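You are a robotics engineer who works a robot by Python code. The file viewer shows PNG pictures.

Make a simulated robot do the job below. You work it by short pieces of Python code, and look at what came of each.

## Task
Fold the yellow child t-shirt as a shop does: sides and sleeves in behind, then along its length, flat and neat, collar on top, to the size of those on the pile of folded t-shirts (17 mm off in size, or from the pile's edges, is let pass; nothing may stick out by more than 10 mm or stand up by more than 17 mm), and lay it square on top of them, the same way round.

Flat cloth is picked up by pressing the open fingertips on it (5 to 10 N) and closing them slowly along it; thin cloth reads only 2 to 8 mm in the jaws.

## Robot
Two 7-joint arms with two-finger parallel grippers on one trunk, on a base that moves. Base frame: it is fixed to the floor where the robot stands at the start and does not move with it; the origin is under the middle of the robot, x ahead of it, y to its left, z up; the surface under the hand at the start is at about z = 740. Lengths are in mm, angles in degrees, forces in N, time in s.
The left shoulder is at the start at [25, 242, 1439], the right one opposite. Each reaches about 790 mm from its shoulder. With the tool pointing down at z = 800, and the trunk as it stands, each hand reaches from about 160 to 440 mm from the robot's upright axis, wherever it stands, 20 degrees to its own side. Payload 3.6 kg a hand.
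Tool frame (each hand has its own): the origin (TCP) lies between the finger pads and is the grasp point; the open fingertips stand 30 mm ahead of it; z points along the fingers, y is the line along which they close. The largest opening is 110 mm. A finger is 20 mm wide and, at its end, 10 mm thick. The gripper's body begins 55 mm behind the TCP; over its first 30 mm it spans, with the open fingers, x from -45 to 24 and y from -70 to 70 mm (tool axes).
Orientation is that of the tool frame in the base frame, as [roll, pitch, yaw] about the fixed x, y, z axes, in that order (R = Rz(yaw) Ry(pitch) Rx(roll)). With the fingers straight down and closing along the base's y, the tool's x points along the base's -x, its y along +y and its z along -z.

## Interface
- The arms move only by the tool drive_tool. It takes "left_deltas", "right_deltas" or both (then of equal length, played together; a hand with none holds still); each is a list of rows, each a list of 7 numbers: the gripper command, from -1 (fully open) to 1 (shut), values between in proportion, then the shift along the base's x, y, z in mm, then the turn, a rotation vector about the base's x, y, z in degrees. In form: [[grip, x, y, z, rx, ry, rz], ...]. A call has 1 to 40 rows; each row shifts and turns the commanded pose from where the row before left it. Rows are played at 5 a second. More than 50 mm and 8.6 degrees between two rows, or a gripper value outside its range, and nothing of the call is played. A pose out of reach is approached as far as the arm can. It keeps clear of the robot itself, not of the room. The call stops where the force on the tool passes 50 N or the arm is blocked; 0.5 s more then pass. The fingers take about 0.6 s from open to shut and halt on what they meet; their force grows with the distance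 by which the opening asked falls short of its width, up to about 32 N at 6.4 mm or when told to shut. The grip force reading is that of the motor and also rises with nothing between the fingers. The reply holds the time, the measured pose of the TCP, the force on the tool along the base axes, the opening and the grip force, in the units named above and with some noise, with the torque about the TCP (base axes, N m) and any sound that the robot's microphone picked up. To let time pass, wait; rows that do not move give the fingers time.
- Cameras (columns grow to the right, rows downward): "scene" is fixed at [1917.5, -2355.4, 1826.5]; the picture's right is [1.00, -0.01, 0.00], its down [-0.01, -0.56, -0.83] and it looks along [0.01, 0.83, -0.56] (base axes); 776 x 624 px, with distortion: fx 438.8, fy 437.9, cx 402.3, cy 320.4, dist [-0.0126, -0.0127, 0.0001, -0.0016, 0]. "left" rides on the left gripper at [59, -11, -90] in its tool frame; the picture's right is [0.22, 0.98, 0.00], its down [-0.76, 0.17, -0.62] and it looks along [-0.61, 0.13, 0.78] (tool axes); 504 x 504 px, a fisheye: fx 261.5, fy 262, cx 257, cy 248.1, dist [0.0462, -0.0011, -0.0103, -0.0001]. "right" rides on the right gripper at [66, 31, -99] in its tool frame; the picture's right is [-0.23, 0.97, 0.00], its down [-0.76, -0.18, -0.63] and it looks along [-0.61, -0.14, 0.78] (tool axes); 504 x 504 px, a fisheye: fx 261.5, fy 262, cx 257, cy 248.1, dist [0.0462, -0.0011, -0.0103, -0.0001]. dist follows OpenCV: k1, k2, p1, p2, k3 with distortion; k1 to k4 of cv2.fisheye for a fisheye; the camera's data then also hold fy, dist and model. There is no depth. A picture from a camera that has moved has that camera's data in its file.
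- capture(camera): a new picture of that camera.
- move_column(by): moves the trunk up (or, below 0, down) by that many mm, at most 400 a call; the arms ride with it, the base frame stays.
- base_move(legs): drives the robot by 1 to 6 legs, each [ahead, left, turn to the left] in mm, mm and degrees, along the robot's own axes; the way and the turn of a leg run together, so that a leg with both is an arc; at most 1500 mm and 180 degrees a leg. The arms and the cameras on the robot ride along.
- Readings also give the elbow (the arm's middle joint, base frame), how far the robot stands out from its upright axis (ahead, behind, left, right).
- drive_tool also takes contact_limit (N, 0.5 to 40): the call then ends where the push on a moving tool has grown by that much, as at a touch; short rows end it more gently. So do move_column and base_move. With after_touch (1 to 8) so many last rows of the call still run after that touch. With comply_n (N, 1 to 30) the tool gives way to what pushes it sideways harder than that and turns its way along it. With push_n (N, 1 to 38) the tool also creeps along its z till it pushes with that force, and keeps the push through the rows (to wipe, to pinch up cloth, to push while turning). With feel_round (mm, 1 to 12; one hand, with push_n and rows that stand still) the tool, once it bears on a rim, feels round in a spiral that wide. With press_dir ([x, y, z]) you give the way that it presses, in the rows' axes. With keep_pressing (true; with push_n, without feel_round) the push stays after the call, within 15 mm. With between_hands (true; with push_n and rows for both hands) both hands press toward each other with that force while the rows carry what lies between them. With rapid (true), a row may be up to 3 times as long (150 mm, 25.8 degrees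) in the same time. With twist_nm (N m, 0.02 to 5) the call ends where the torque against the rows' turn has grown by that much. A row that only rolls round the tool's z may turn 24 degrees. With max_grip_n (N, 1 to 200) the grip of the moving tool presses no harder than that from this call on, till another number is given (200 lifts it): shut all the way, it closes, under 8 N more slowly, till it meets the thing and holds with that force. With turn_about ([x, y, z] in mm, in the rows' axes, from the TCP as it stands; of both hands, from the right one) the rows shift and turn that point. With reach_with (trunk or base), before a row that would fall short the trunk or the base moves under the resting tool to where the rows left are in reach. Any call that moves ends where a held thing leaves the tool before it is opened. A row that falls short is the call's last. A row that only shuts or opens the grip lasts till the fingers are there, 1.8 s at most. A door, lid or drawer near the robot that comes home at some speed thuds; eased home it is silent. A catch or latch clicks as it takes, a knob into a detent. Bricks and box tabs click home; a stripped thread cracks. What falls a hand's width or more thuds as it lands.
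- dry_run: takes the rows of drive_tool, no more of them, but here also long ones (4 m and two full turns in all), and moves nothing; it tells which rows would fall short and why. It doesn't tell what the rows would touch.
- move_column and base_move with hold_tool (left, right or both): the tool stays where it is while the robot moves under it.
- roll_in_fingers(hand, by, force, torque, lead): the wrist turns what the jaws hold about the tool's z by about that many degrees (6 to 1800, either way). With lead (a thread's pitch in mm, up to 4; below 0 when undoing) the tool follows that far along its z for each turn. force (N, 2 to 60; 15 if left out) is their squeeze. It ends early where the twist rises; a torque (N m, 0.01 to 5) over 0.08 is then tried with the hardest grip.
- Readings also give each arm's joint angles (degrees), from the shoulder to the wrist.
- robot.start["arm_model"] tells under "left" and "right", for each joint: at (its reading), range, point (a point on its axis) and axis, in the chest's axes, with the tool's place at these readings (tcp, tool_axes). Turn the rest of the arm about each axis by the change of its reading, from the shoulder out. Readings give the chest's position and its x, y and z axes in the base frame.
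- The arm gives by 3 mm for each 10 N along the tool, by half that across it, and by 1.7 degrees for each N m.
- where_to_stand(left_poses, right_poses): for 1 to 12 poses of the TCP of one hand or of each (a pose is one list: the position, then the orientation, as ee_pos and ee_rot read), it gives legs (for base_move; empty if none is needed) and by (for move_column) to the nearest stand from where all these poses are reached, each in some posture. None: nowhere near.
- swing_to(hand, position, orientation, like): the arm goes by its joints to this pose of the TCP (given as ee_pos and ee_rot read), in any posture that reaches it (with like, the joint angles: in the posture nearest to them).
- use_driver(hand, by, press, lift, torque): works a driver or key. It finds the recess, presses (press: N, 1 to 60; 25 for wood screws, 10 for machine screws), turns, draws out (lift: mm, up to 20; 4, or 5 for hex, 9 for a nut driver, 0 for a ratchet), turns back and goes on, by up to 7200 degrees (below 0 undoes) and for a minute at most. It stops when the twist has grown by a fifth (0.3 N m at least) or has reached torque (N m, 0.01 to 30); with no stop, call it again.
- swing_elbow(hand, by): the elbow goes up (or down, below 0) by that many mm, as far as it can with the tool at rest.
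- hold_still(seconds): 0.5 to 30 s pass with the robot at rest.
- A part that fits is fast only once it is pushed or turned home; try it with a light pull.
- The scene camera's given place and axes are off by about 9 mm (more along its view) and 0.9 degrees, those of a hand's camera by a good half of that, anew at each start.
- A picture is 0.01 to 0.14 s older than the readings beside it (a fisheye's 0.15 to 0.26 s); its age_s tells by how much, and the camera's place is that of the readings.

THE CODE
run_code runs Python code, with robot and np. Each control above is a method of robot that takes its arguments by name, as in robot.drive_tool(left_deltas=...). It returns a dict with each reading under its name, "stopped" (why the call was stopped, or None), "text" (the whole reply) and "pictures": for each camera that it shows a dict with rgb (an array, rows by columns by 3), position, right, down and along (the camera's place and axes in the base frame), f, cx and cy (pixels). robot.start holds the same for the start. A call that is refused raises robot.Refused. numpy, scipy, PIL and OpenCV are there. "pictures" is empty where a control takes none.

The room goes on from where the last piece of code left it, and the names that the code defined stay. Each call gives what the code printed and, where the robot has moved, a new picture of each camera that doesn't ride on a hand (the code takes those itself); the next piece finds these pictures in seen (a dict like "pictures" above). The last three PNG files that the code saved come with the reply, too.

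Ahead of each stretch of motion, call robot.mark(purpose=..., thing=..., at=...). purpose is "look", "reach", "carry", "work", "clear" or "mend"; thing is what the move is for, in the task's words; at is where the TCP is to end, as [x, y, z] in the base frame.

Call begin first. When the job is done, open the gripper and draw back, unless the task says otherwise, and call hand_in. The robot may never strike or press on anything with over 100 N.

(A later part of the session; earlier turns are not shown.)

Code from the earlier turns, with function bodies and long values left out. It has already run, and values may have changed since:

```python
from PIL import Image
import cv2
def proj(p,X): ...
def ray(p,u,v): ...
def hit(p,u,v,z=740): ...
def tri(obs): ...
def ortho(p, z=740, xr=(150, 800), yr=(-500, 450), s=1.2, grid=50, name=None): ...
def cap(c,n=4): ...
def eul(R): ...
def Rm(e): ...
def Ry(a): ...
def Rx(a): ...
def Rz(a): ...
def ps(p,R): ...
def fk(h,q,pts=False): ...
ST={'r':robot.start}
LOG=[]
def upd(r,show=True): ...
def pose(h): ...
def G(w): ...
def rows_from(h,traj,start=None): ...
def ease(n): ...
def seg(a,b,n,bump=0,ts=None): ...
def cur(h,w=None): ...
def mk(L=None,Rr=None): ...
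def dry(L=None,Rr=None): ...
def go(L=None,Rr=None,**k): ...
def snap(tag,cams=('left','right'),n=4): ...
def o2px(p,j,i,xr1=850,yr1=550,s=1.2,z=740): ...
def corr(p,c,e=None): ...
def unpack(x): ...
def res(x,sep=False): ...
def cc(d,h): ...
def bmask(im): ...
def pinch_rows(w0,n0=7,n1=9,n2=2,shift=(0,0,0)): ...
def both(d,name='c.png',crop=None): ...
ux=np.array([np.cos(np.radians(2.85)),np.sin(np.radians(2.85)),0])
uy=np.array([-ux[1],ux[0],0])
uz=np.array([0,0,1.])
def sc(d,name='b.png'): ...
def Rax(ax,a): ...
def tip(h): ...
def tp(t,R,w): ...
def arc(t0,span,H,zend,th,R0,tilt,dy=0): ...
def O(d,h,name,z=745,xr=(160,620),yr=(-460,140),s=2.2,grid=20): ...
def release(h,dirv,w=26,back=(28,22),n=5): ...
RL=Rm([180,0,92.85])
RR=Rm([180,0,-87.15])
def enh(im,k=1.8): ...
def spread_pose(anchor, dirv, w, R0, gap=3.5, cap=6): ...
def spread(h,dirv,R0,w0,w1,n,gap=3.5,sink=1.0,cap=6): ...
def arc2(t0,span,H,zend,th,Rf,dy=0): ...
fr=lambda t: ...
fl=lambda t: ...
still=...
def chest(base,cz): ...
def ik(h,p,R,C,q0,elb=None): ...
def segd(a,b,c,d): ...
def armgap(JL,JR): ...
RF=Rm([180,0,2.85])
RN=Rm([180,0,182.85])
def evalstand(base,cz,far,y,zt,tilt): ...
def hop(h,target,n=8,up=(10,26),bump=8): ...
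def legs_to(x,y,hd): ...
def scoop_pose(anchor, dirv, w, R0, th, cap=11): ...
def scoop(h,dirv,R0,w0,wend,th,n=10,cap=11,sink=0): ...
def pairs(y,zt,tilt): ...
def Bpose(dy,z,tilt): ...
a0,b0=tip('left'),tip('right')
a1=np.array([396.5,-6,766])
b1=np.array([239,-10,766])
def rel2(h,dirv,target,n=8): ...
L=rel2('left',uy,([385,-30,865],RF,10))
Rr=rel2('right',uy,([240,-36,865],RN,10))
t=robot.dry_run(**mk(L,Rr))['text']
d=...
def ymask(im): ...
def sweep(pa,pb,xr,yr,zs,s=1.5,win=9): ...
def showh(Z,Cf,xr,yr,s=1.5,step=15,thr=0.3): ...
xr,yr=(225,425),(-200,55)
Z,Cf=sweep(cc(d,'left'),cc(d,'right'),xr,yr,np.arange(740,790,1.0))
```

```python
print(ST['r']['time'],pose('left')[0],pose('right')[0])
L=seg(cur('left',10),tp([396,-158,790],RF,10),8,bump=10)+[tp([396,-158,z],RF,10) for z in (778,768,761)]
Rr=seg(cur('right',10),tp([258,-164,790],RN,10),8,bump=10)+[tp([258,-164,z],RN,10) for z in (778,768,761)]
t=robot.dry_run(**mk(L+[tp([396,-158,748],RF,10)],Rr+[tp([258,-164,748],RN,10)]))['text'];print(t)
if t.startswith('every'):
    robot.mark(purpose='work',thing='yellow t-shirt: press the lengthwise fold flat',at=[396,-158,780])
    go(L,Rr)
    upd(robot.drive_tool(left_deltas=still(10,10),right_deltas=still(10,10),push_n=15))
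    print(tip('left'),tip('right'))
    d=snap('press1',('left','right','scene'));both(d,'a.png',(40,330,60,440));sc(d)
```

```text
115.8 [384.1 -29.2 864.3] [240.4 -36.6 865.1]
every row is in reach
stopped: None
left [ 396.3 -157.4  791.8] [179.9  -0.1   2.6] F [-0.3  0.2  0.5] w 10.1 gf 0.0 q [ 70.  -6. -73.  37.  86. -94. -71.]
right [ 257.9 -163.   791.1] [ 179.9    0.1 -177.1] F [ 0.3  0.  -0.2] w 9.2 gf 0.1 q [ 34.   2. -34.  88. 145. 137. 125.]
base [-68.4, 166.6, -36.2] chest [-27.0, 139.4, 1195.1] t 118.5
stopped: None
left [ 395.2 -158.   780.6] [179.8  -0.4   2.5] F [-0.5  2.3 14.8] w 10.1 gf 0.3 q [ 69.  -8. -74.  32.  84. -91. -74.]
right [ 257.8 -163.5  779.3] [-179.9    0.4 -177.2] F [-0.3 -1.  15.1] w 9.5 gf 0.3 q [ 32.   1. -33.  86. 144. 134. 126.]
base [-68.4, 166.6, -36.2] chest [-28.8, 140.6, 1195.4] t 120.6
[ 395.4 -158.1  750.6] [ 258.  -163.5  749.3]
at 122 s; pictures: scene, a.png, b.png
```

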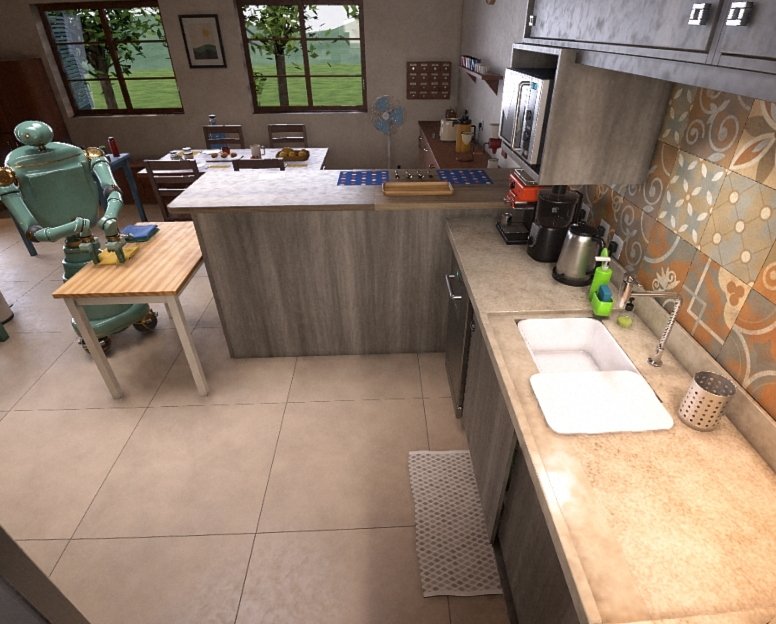

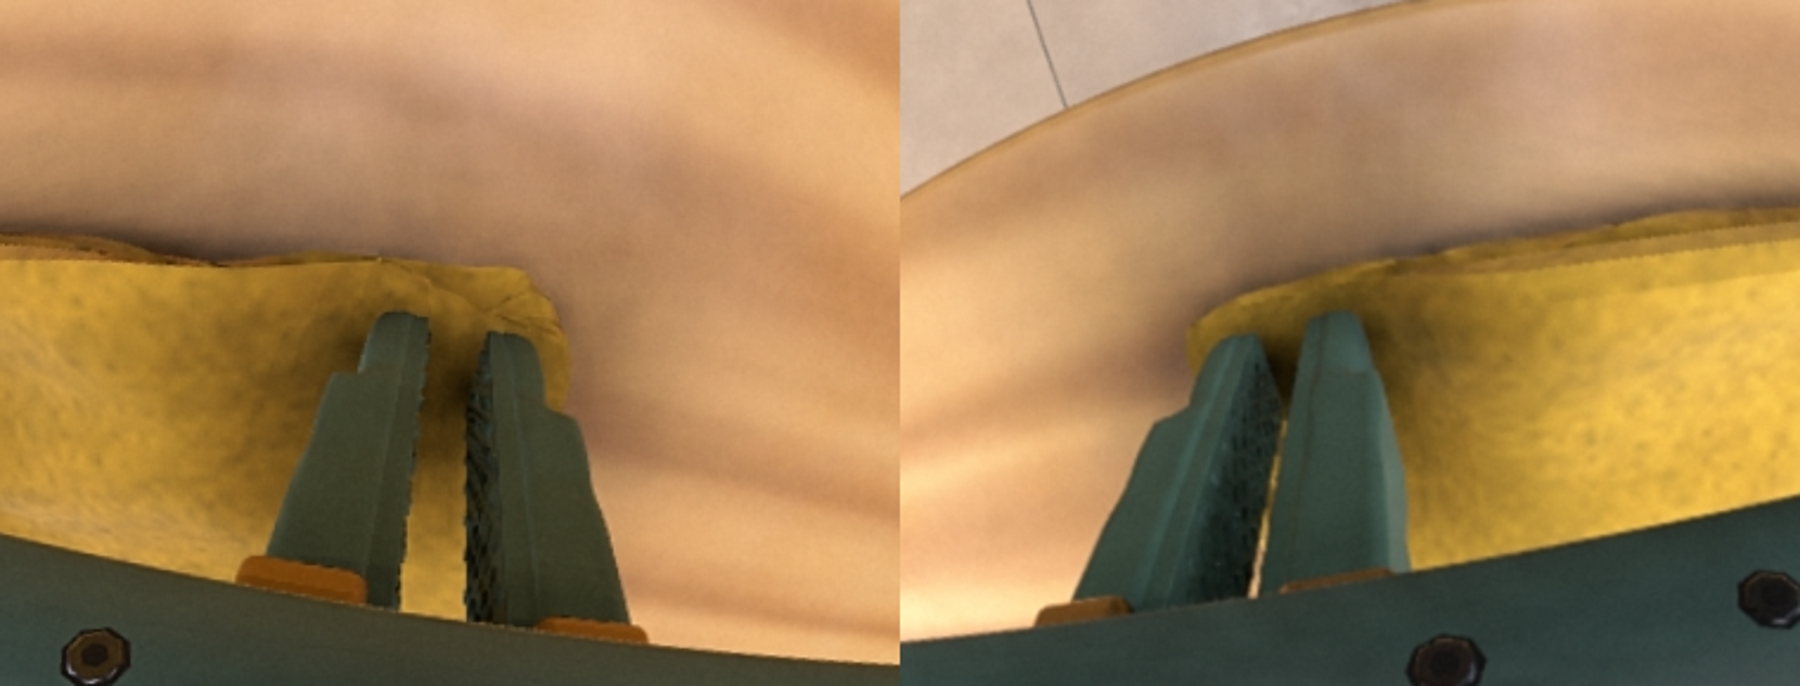

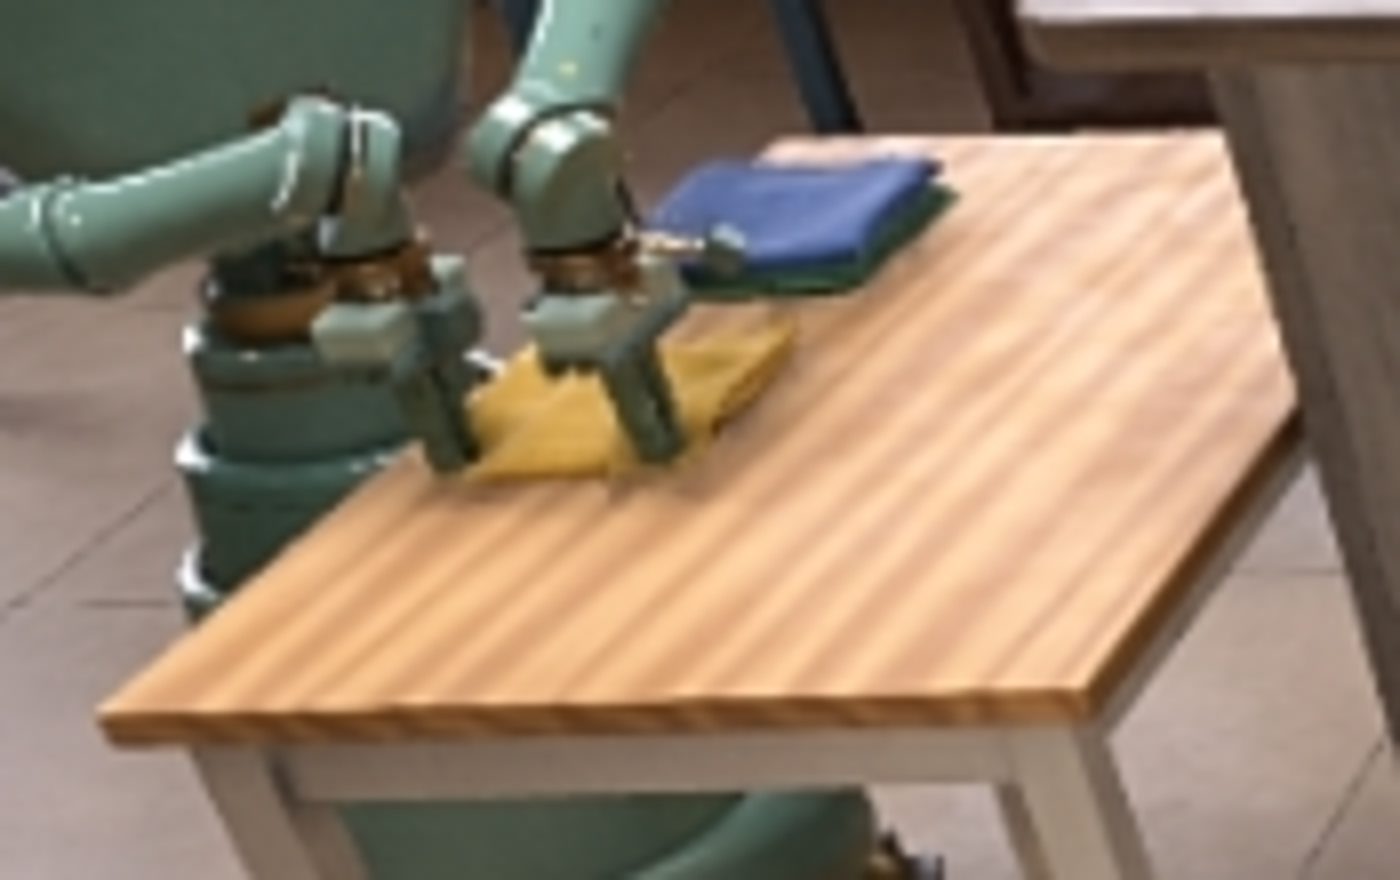

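```python
pL,R1=pose('left');pR,R2=pose('right')
L=[(pL+uz*14,R1,10),(pL+uz*38,R1,12)];L+=seg(L[-1],([392,0,865],RL,48),13)
Rr=[(pR+uz*14,R2,10),(pR+uz*38,R2,12)];Rr+=seg(Rr[-1],([345,-152,865],RR,48),13)
t=robot.dry_run(**mk(L,Rr))['text'];print(t)
if t.startswith('every'):
    robot.mark(purpose='reach',thing='folded yellow t-shirt: far long side',at=[392,0,800])
    go(L,Rr)
    upd(robot.base_move(legs=legs_to(-62,120,-12),hold_tool='both'))
    d=snap('H_high',('left','right','scene'));both(d,'a.png',(0,330,60,440))
    Image.fromarray(d['scene']['rgb'][235:272,85:145]).resize((1440,888),Image.BICUBIC).save('b.png')
    Image.fromarray(np.hstack([np.array(O(d,'left',None,z=757,xr=(200,450),yr=(-220,70),s=3.1)),np.array(O(d,'right',None,z=757,xr=(200,450),yr=(-220,70),s=3.1))])).save('c.png')
```

```text
every row is in reach
Traceback (most recent call last):
  File "code50", line 8, in <module>
    go(L,Rr)
    ~~^^^^^^
  File "code7", line 38, in go
    def go(L=None,Rr=None,**k): return upd(robot.drive_tool(**mk(L,Rr),**k))
                                           ~~~~~~~~~~~~~~~~^^^^^^^^^^^^^^^^
Refused: row 9 steps farther than a row can; nothing moved
at 123 s; pictures: scene
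```

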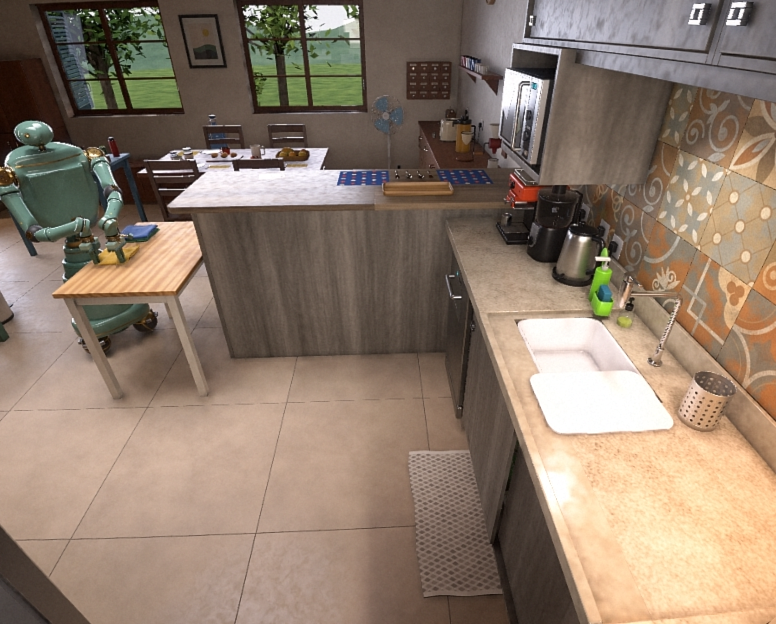

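```python
L=[(pL+uz*14,R1,10),(pL+uz*38,R1,12)];L+=seg(L[-1],([392,0,865],RL,48),15)
Rr=[(pR+uz*14,R2,10),(pR+uz*38,R2,12)];Rr+=seg(Rr[-1],([345,-152,865],RR,48),15)
t=robot.dry_run(**mk(L,Rr))['text'];print(t)
if t.startswith('every'):
    robot.mark(purpose='reach',thing='folded yellow t-shirt: far long side',at=[392,0,800])
    go(L,Rr)
    upd(robot.base_move(legs=legs_to(-62,120,-12),hold_tool='both'))
    d=snap('H_high',('left','right','scene'));both(d,'a.png',(0,330,60,440))
    Image.fromarray(d['scene']['rgb'][235:272,85:145]).resize((1440,888),Image.BICUBIC).save('b.png')
    Image.fromarray(np.hstack([np.array(O(d,'left',None,z=757,xr=(200,450),yr=(-220,70),s=3.1)),np.array(O(d,'right',None,z=757,xr=(200,450),yr=(-220,70),s=3.1))])).save('c.png')
```

```text
every row is in reach
stopped: None
left [392.5   0.9 858.8] [180.    0.5  93.1] F [-0.3  0.  -0.2] w 48.2 gf 0.1 q [  68.   32.  -76.   98.  100. -110.   48.]
right [ 345.2 -151.9  859.4] [179.7  -0.5 -86.9] F [ 0.7  0.  -0.6] w 48.4 gf 0.1 q [ 52.  -7. -38.  70. 148. 139.  37.]
base [-68.4, 166.6, -36.2] chest [-26.6, 138.9, 1194.6] t 127.3
stopped: None
left [393.1   0.7 858.6] [-179.9    0.3   93. ] F [-0.4 -0.2 -0.1] w 48.2 gf 0.1 q [  71.    5.  -80.   79.   98. -112.   32.]
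right [ 345.1 -151.1  858.4] [179.8  -0.5 -87.1] F [ 0.8  0.2 -0.5] w 48.4 gf 0.0 q [ 36.  20. -31. 104. 144. 160.  43.]
base [-62.1, 122.4, -11.8] chest [-11.2, 112.7, 1194.4] t 131.4
at 131 s; pictures: scene, a.png, b.png, c.png
```

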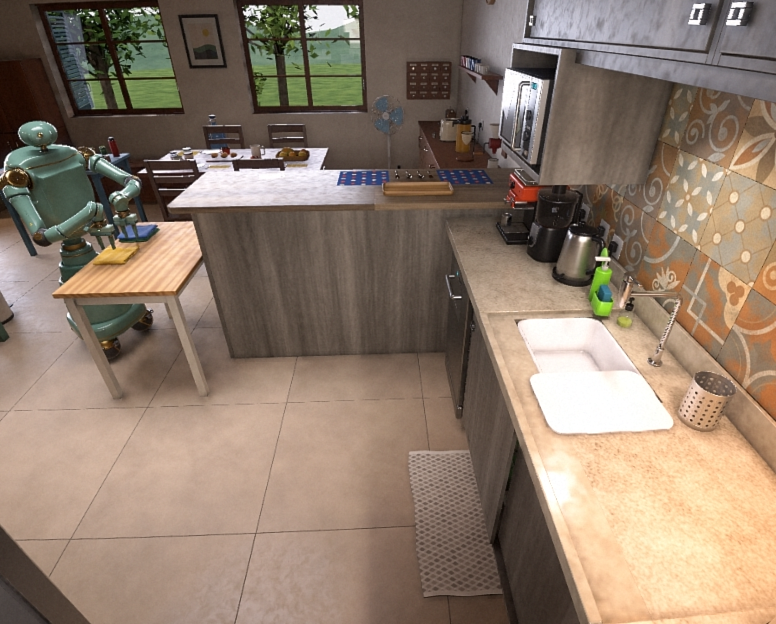

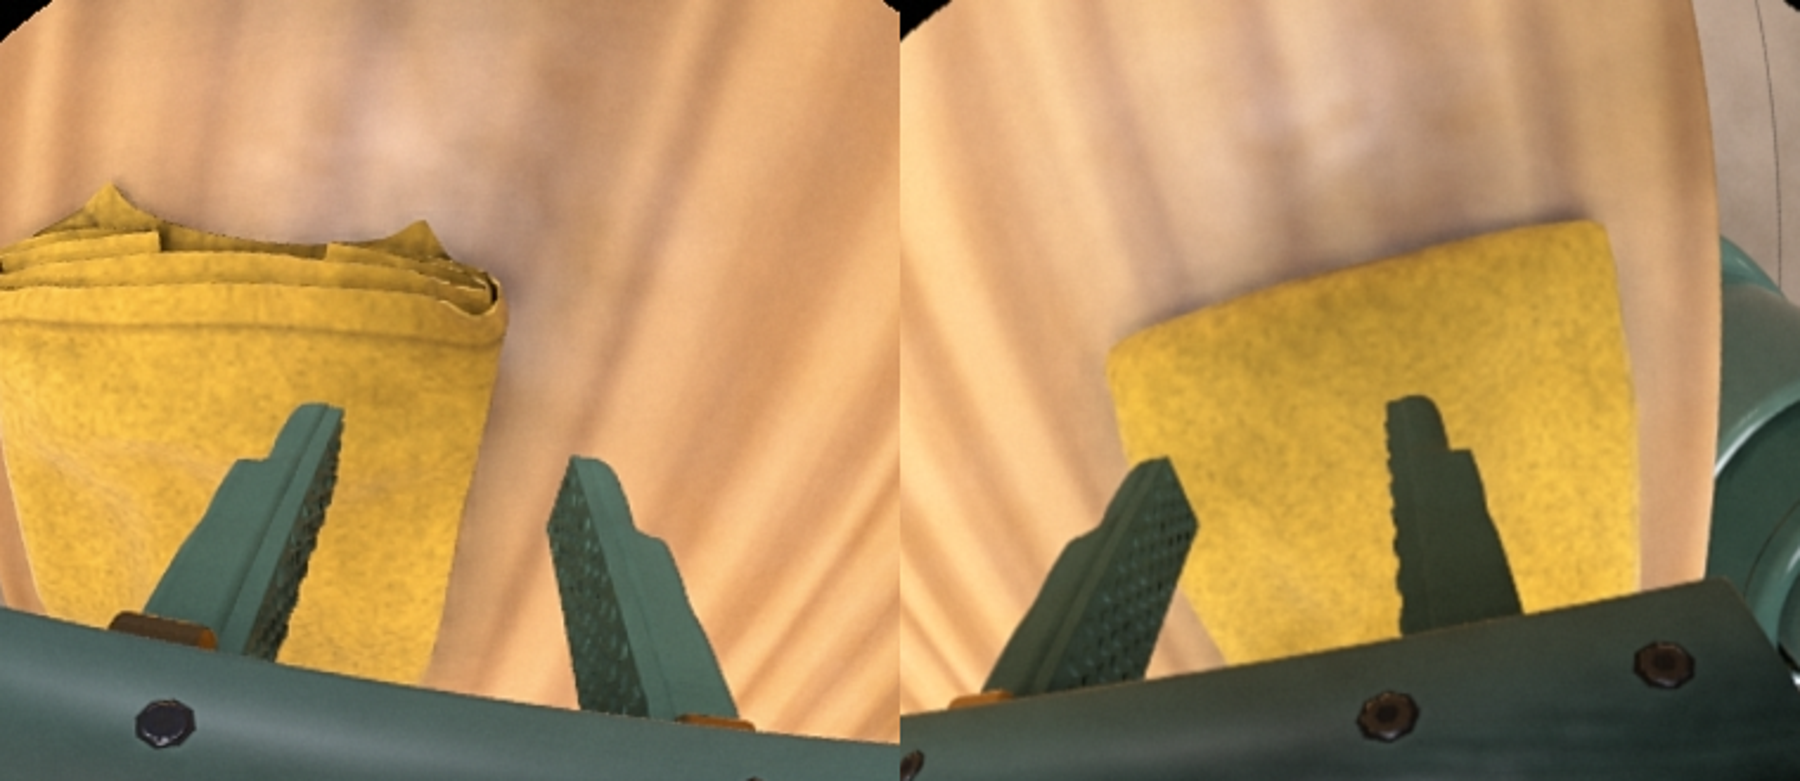

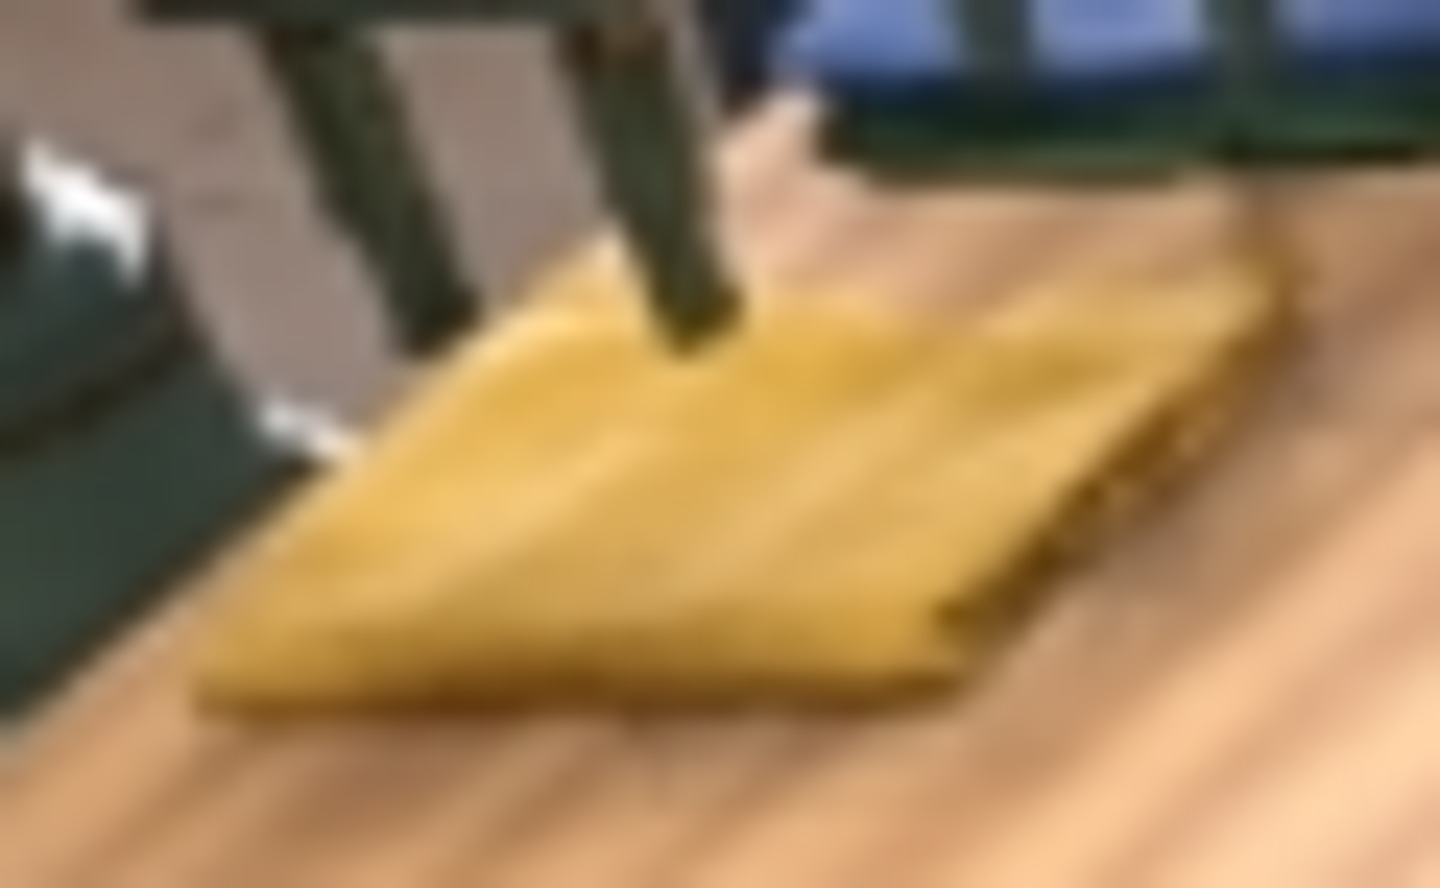

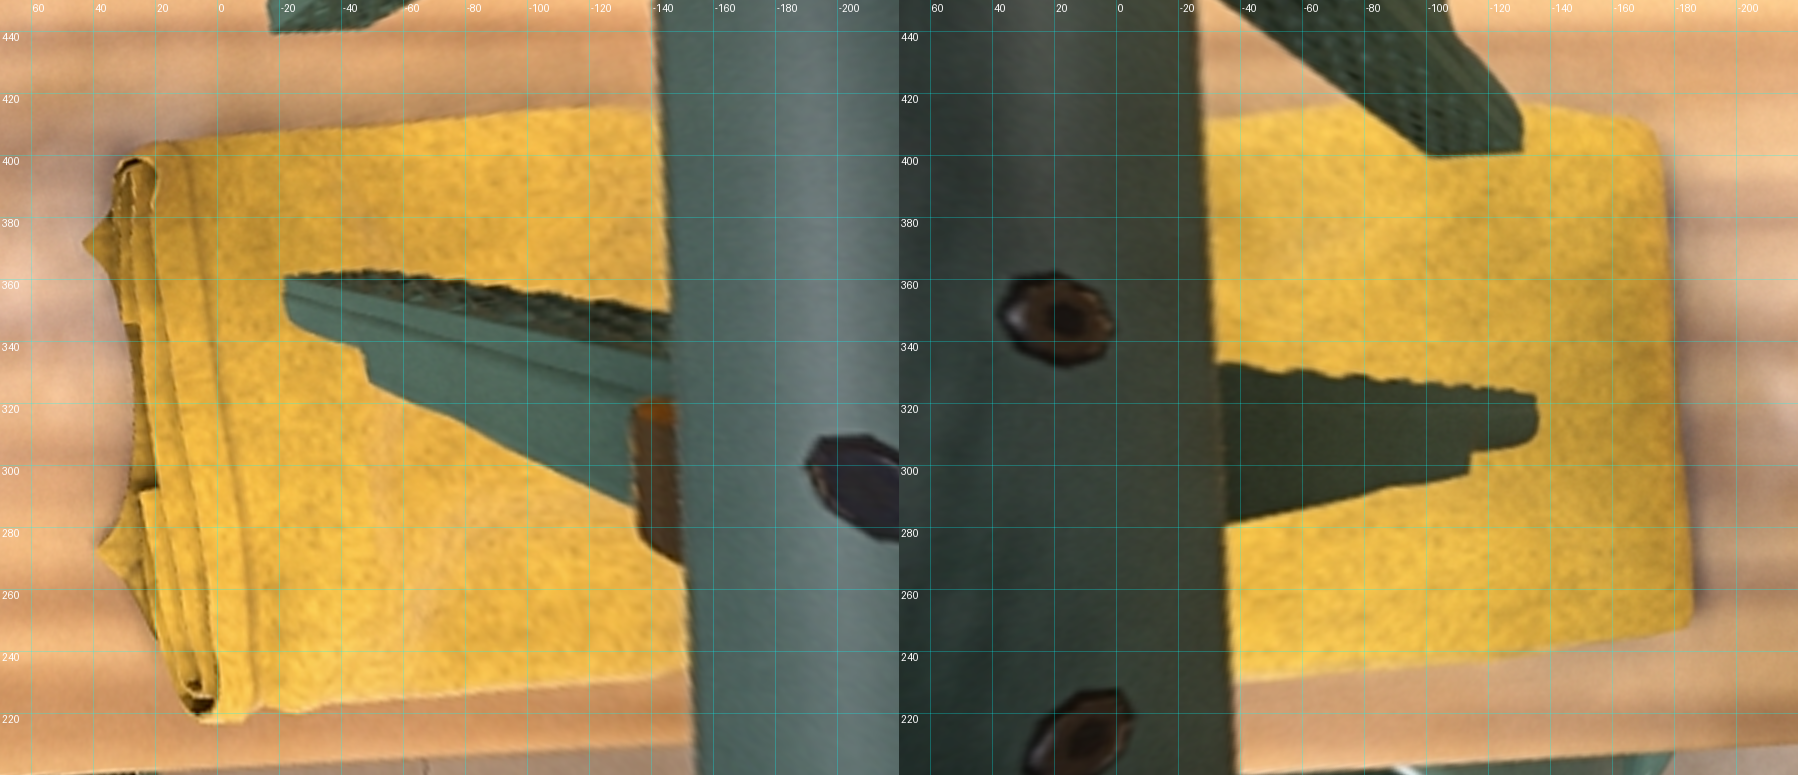

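```python
V={q['tag']:q for q in LOG}
xr,yr=(215,425),(-200,55)
Z,Cf=sweep(cc(V['B_rel'],'left'),cc(V['H_high'],'left'),xr,yr,np.arange(740,790,1.0),win=7);showh(Z,Cf,xr,yr,step=12)
Z,Cf=sweep(cc(V['H_high'],'right'),cc(V['H_high'],'left'),xr,yr,np.arange(740,790,1.0),win=9);showh(Z,Cf,xr,yr,step=15)
Image.fromarray(V['H_high']['left']['rgb'][60:160,30:290]).resize((1820,700),Image.BICUBIC).save('a.png')
```

```text
43   31   19    7   -5  -17  -29  -41  -53  -65  -77  -89 -101 -113 -125 -137 -149 -161 -173 -185 -197
 413    .    .    .    .    .    .    .    .    .    .    .    .    .    .    .    .    .    .    .    .    .
 401    .    .    .  772  770  771  771  771  773  774  775  776  774  781    .    .  748    .    .    .    .
 389    .    .    .  770  769  770  772  769  769  771  772    .    .    .    .    .    .    .    .    .    .
 377    .  757  766  766  766  767  773  769  759  768  769  770  780  772    .    .    .    .    .    .    .
 365    .  752  764  765  782  765  760  761  757  756  763    .  771    .    .    .    .    .    .    .    .
 353    .    .  766  765  766    .    .    .    .    .    .    .    .    .    .    .    .    .    .    .    .
 341    .    .  765  763  764    .    .    .    .    .    .    .    .    .    .    .    .    .    .    .    .
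 329    .    .  774  760    .    .    .  754    .    .    .    .    .    .    .    .    .    .    .    .    .
 317    .    .  754  757    .    .    .  781    .    .    .    .    .    .    .    .    .    .    .    .    .
 305    .    .  755  758    .    .    .  764  756    .    .    .    .    .    .    .    .    .    .    .    .
 293    .    .  757  760    .    .    .  767    .    .    .    .    .    .    .    .    .    .    .    .    .
 281    .    .  761  767    .    .    .    .    .    .    .    .    .    .    .    .    .    .    .    .    .
 269    .  754  763    .    .    .    .    .    .    .    .    .    .    .    .    .    .    .    .    .    .
 257    .    .    .  744    .    .    .    .    .    .    .    .    .    .    .    .    .    .    .    .    .
 245    .    .    .    .    .    .    .    .    .    .    .    .    .    .    .    .  741    .    .    .    .
 233    .    .    .    .    .    .    .    .    .    .    .    .    .    .    .    .    .    .    .    .    .
 221    .    .    .    .    .    .    .    .    .    .    .    .    .    .    .    .    .    .    .    .    .
       40   25   10   -5  -20  -35  -50  -65  -80  -95 -110 -125 -140 -155 -170 -185
 410    .    .    .    .    .    .    .  752  748    .    .  741    .    .    .    .
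 395    .    .    .    .  741    .    .  769  770  766    .    .    .    .    .    .
 380    .    .    .    .    .    .    .  765  766  768  769    .    .    .    .    .
 365    .    .    .    .    .  756  743  789    .    .    .    .    .    .    .    .
 350    .    .    .    .    .    .    .    .    .    .    .    .    .    .    .    .
 335    .    .    .    .    .    .    .    .    .    .    .    .    .    .    .    .
 320    .    .    .    .    .    .    .    .    .    .    .    .    .    .    .    .
 305    .    .    .    .    .    .    .    .    .    .    .    .    .    .    .    .
 290    .    .    .    .    .    .    .    .    .  758  758    .    .    .    .    .
 275    .    .    .    .    .    .    .    .    .  765  765    .    .    .    .    .
 260    .    .    .    .    .    .    .  769  766  768  772    .    .    .    .    .
 245    .    .    .    .    .    .    .    .  773  773  773    .    .    .    .    .
 230    .    .    .    .    .    .    .    .    .    .    .    .    .    .    .    .
at 131 s; pictures: a.png
```

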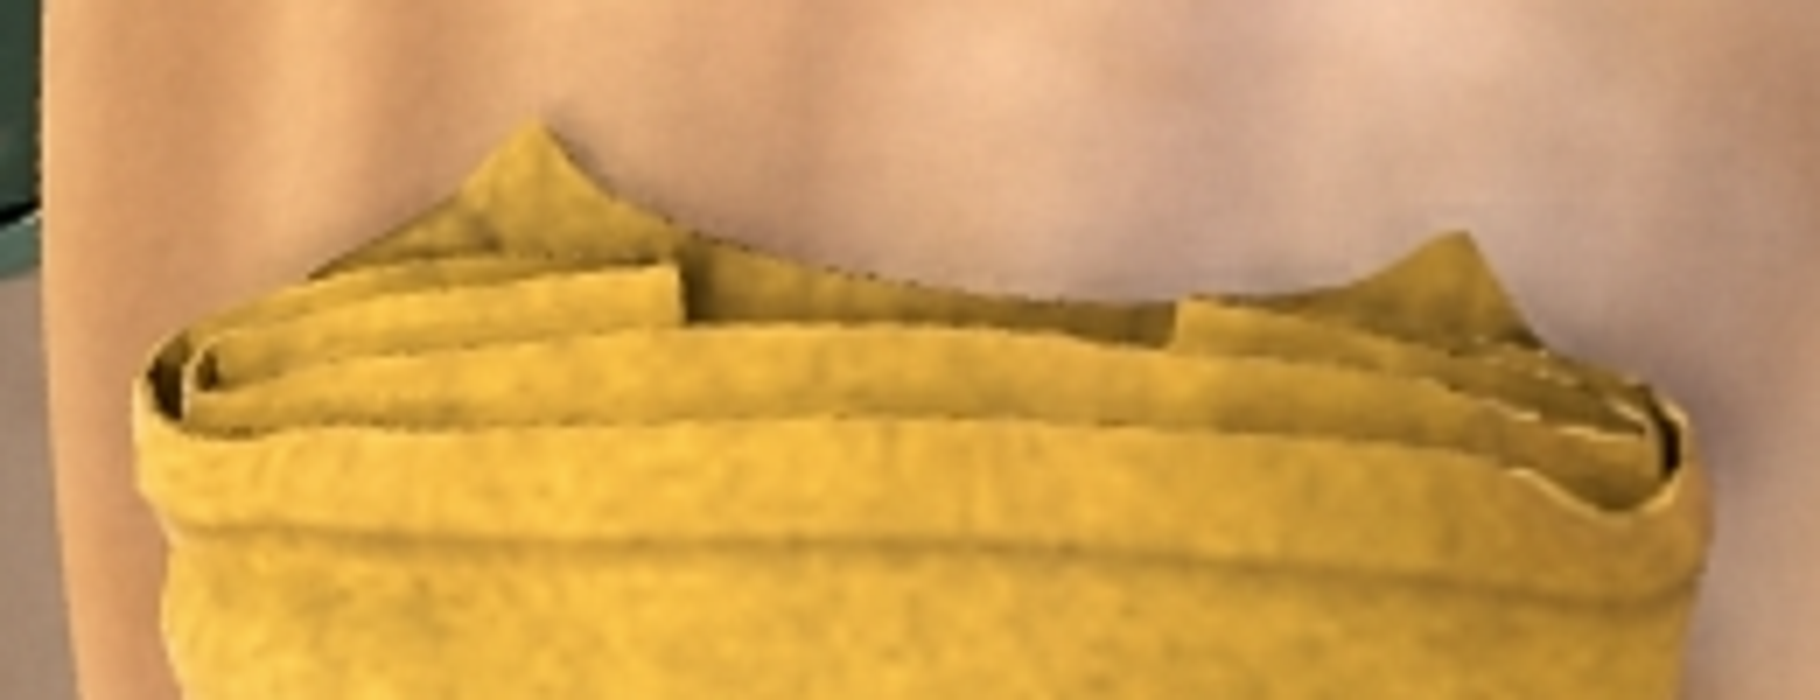

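```python
def press(targets,F=15,n=8,first=False,zc=757,w=2,hold=8):
    TT={}
    for h,(xy,R0_) in targets.items():
        p,R=pose(h);w0=ST['r'][h+'_width']
        if first: T=seg((p,R,w0),tp([*xy,zc+28],R0_,w),n,bump=8)
        else:
            T=[(p+uz*14,R,w0),(p+uz*30,R,w0)];T+=seg(T[-1],tp([*xy,zc+24],R0_,w),n,bump=8)
        TT[h]=T+[tp([*xy,zc+12],R0_,w),tp([*xy,zc+4],R0_,w),tp([*xy,zc],R0_,w)]
    t=robot.dry_run(**mk(TT.get('left'),TT.get('right')))['text']
    if not t.startswith('every'): print(t);return False
    r=robot.drive_tool(**mk(TT.get('left'),TT.get('right')));upd(r,False)
    if r['stopped']: print(r['stopped'])
    upd(robot.drive_tool(**{h+'_deltas':still(w,hold) for h in TT},push_n=F),False)
    print([(h,tip(h).round(1),ST['r'][h+'_contact_force']) for h in TT]);return True
robot.mark(purpose='work',thing='folded yellow t-shirt: crease the near long side',at=[242,5,780])
if press({'left':((241,4),RL),'right':((246,-102),RR)},first=True,n=9):
    d=snap('press2');both(d,'a.png',(0,330,60,440))
    if press({'left':((243,-42),RL),'right':((249,-146),RR)},n=4):
        d=snap('press3',('left','right','scene'));both(d,'b.png',(0,330,60,440));sc(d,'c.png')
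```

```text
[('left', array([240.7,   3.4, 748.3]), [-0.1, 0.8, 14.2]), ('right', array([ 246. , -101.7,  748.4]), [-1.6, -1.5, 14.4])]
[('left', array([243.1, -41.8, 748.2]), [0.2, 0.0, 14.3]), ('right', array([ 248.8, -146.3,  747.6]), [1.1, -0.8, 14.9])]
at 140 s; pictures: scene, a.png, b.png, c.png
```

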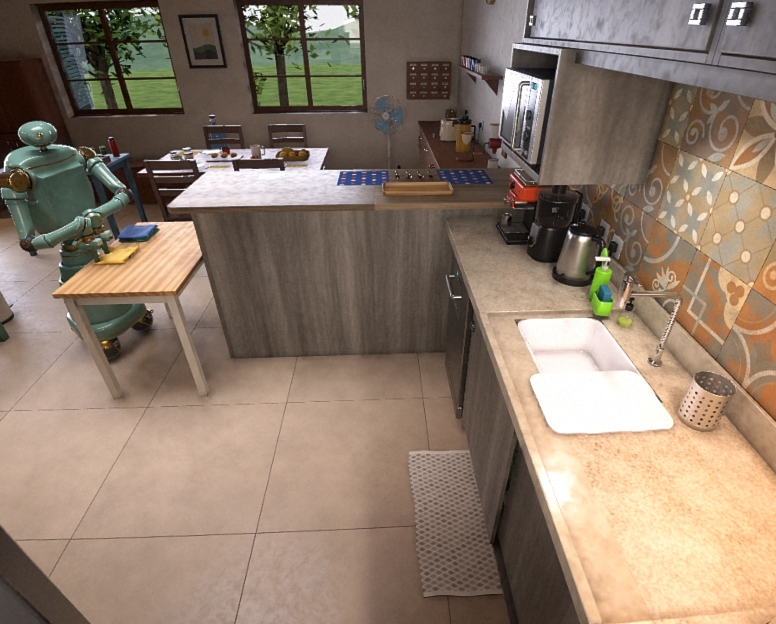

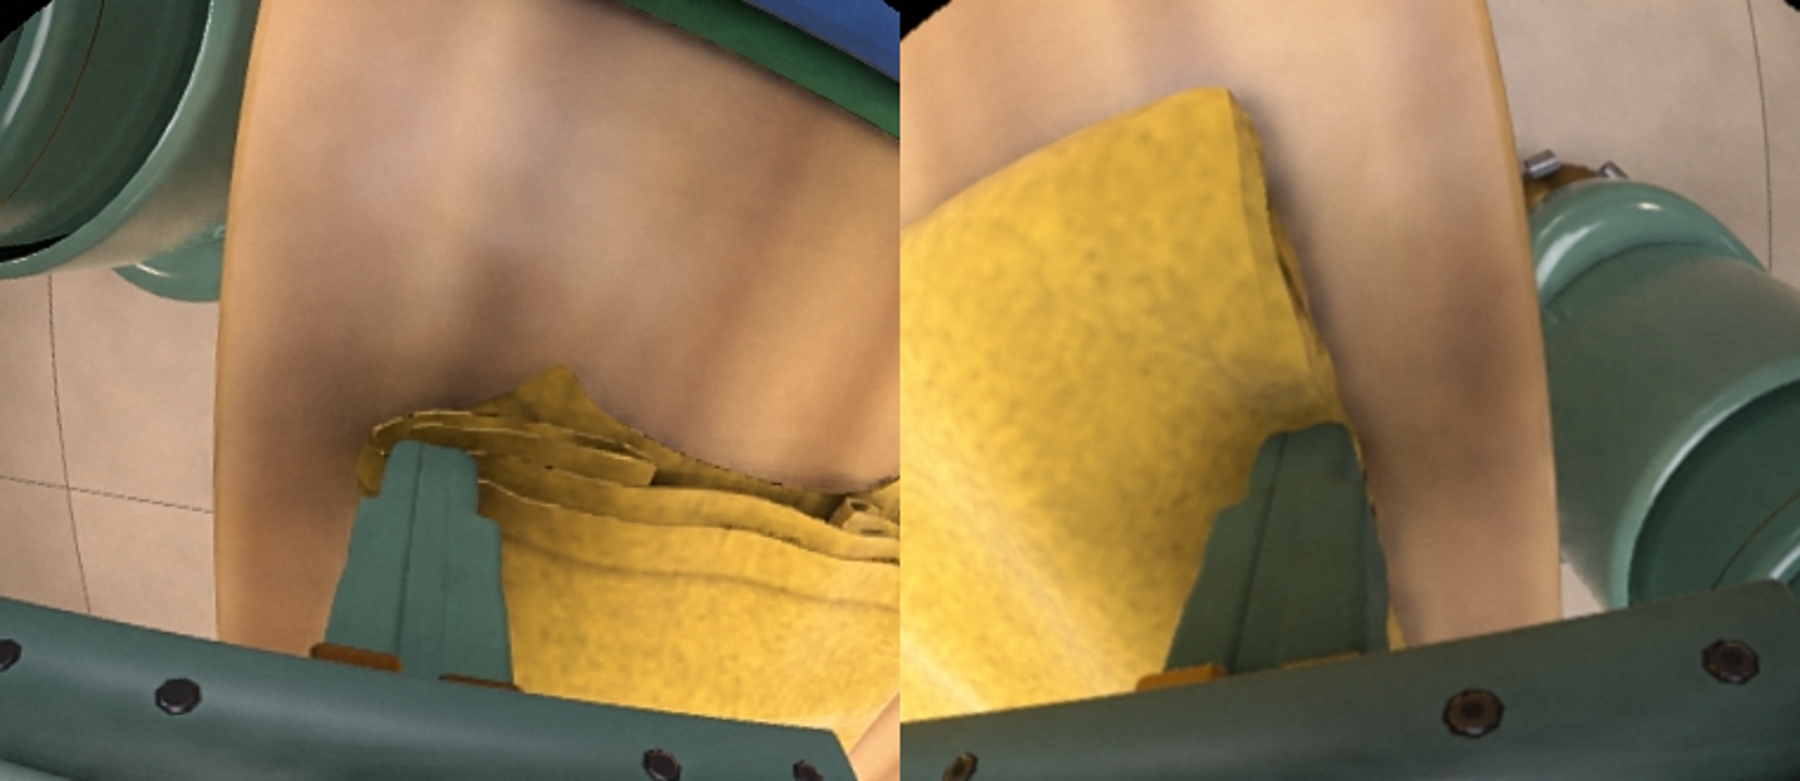

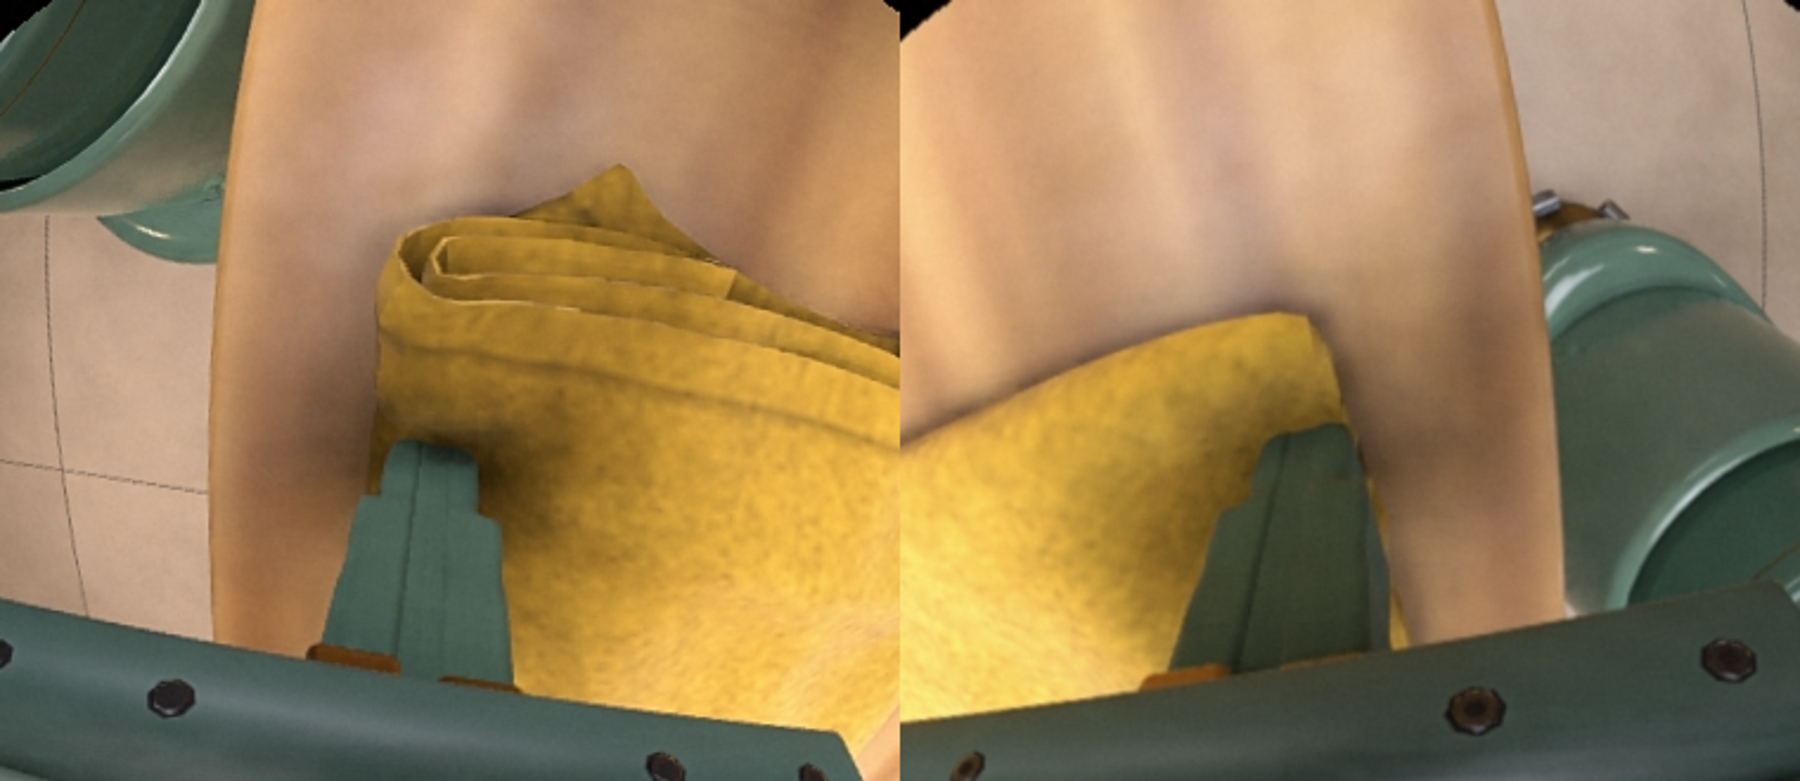

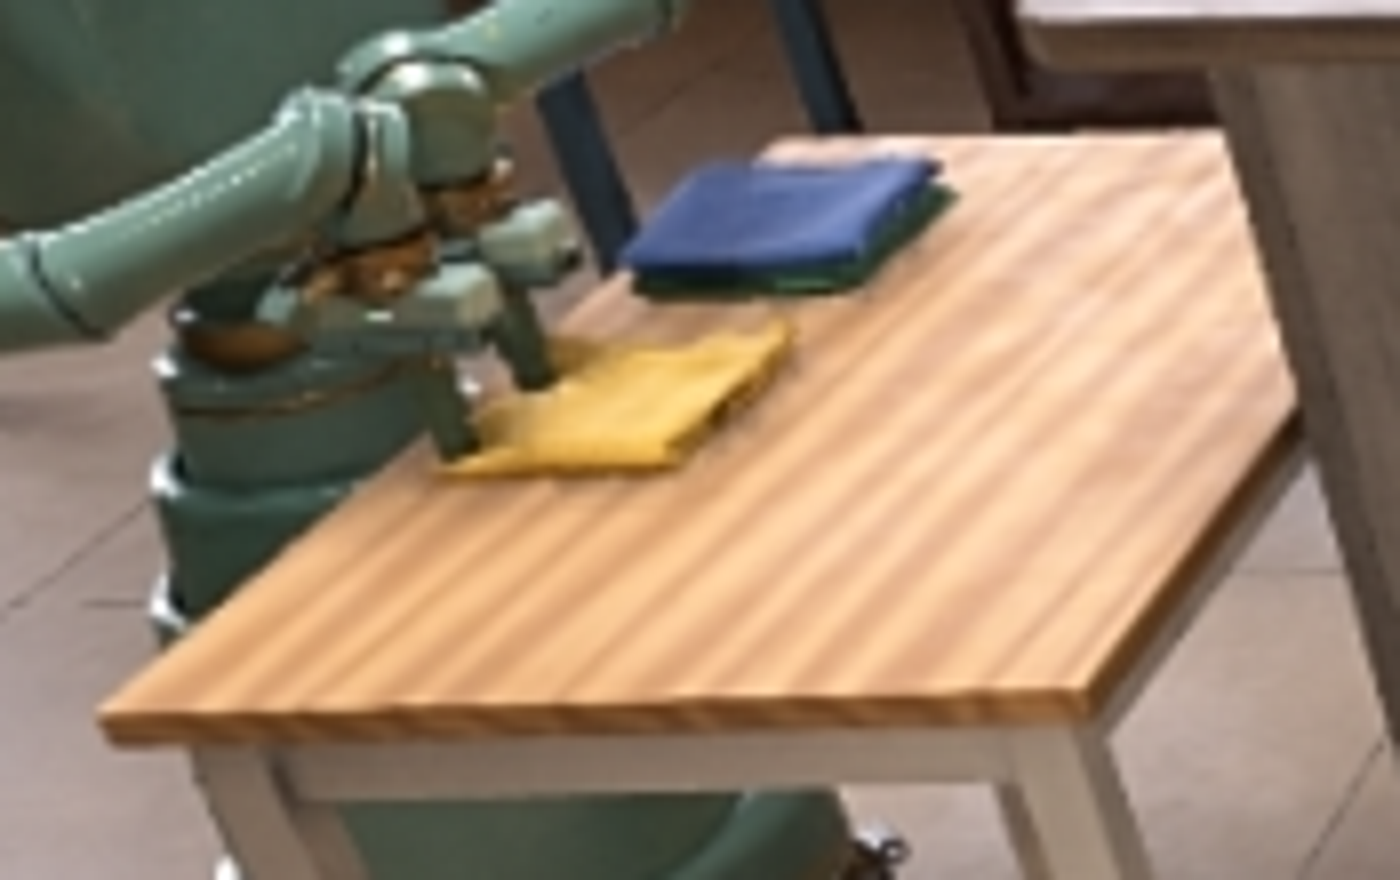

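```python
pL,R1=pose('left');pR,R2=pose('right')
L=[(pL+uz*14,R1,2),(pL+uz*36,R1,6)];L+=seg(L[-1],([305,-22,865],RL,30),4)
Rr=[(pR+uz*14,R2,2),(pR+uz*36,R2,6)];Rr+=seg(Rr[-1],([310,-146,865],RR,30),4)
robot.mark(purpose='reach',thing='folded yellow t-shirt: far long side',at=[385,-3,790])
go(L,Rr);d1=snap('H_mid')
L=seg(cur('left'),([388,-3,825],RL,48),6,bump=6);Rr=seg(cur('right'),([397,-145,825],RR,48),6,bump=6)
go(L,Rr);d=snap('H_low',('left','right','scene'))
xr,yr=(215,425),(-200,55)
for h in ['left','right']:
    Z,Cf=sweep(cc(d1,h),cc(d,h),xr,yr,np.arange(740,790,1.0),win=8);showh(Z,Cf,xr,yr,step=15,thr=0.4)
both(d,'a.png',(0,330,60,440))
Image.fromarray(np.hstack([np.array(O(d,'left',None,z=752,xr=(320,450),yr=(-80,60),s=6,grid=10)),np.array(O(d,'right',None,z=752,xr=(320,450),yr=(-210,-70),s=6,grid=10))])).save('b.png')
Image.fromarray(np.hstack([np.array(O(d1,'left',None,z=757,xr=(200,450),yr=(-220,70),s=3.1)),np.array(O(d1,'right',None,z=757,xr=(200,450),yr=(-220,70),s=3.1))])).save('c.png')
```

```text
stopped: None
left [305.5 -22.  859.5] [-179.4   -0.2   92.9] F [-0.6 -0.3 -0.3] w 30.0 gf 0.1 q [  70.    1.  -86.   90.  100. -114.   49.]
right [ 310.3 -146.8  859.7] [179.3   0.1 -87. ] F [ 0.6 -0.1 -0.5] w 30.0 gf 0.2 q [ 33.  24. -32. 112. 142. 165.  43.]
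base [-62.2, 122.5, -11.8] chest [-11.4, 112.7, 1194.2] t 141.7
stopped: None
left [387.8  -2.5 824.1] [179.7  -0.4  92.9] F [-0.5  0.   0.3] w 47.9 gf 0.1 q [  68.    3.  -82.   75.   93. -107.   29.]
right [ 397.5 -144.5  825. ] [179.9  -0.1 -87.4] F [ 0.8  0.1 -0.3] w 47.9 gf 0.1 q [ 38.   8. -24.  88. 142. 145.  42.]
base [-62.1, 122.5, -11.8] chest [-11.3, 112.8, 1194.3] t 143.8
       40   25   10   -5  -20  -35  -50  -65  -80  -95 -110 -125 -140 -155 -170 -185
 410    .    .    .    .    .    .    .    .  765    .    .    .    .    .    .    .
 395    .    .  776  767  766    .  766  766  781    .    .    .    .    .    .    .
 380    .  772  778    .    .  767    .    .    .    .    .    .    .    .    .    .
 365    .  777  779    .    .    .    .    .    .    .    .    .    .    .    .    .
 350    .  786  777    .    .    .    .    .    .    .    .    .    .    .    .    .
 335    .  773  774  759    .    .    .    .    .    .    .    .    .    .    .    .
 320    .  778  777  757  763  787    .    .    .    .    .    .    .    .    .    .
 305    .  788  776  769    .    .    .    .    .    .    .    .    .    .    .    .
 290    .  789  779  771  762    .    .    .    .    .    .    .    .    .    .    .
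 275    .  789  780  769  760    .    .    .    .    .    .    .    .    .    .    .
 260    .    .  781  773  762  761    .    .    .    .    .    .    .    .    .    .
 245    .    .  773  781  765    .  763    .    .    .    .    .    .    .    .    .
 230    .    .    .    .  761  759  758    .    .    .    .    .    .    .    .    .
       40   25   10   -5  -20  -35  -50  -65  -80  -95 -110 -125 -140 -155 -170 -185
 410    .    .    .    .    .    .    .    .    .    .    .    .    .    .    .    .
 395    .    .    .    .    .    .    .    .    .    .    .  769  770  768  764    .
 380    .    .    .    .    .    .    .    .    .    .    .  769    .  767  764    .
 365    .    .    .    .    .    .    .    .    .    .    .    .    .  766  763    .
 350    .    .    .    .    .    .    .    .    .    .  752  749    .  767  765    .
 335    .    .    .    .    .    .    .    .    .  761  759  761  762  765  764    .
 320    .    .    .    .    .    .    .    .    .    .    .  765  766  766  765    .
 305    .    .    .    .    .    .    .    .    .    .    .    .  769  768  765    .
 290    .    .    .    .    .    .    .    .    .    .    .    .    .  765  766  788
 275    .    .    .    .    .    .    .    .  786    .  770    .  761  763  764    .
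 260    .    .    .    .    .    .    .    .  762  764  764  763  762  763  762    .
 245    .    .    .    .    .  761    .  763  765  766  766  765  763    .    .    .
 230    .    .    .    .  742    .    .    .    .    .    .    .    .    .    .    .
at 144 s; pictures: scene, a.png, b.png, c.png
```

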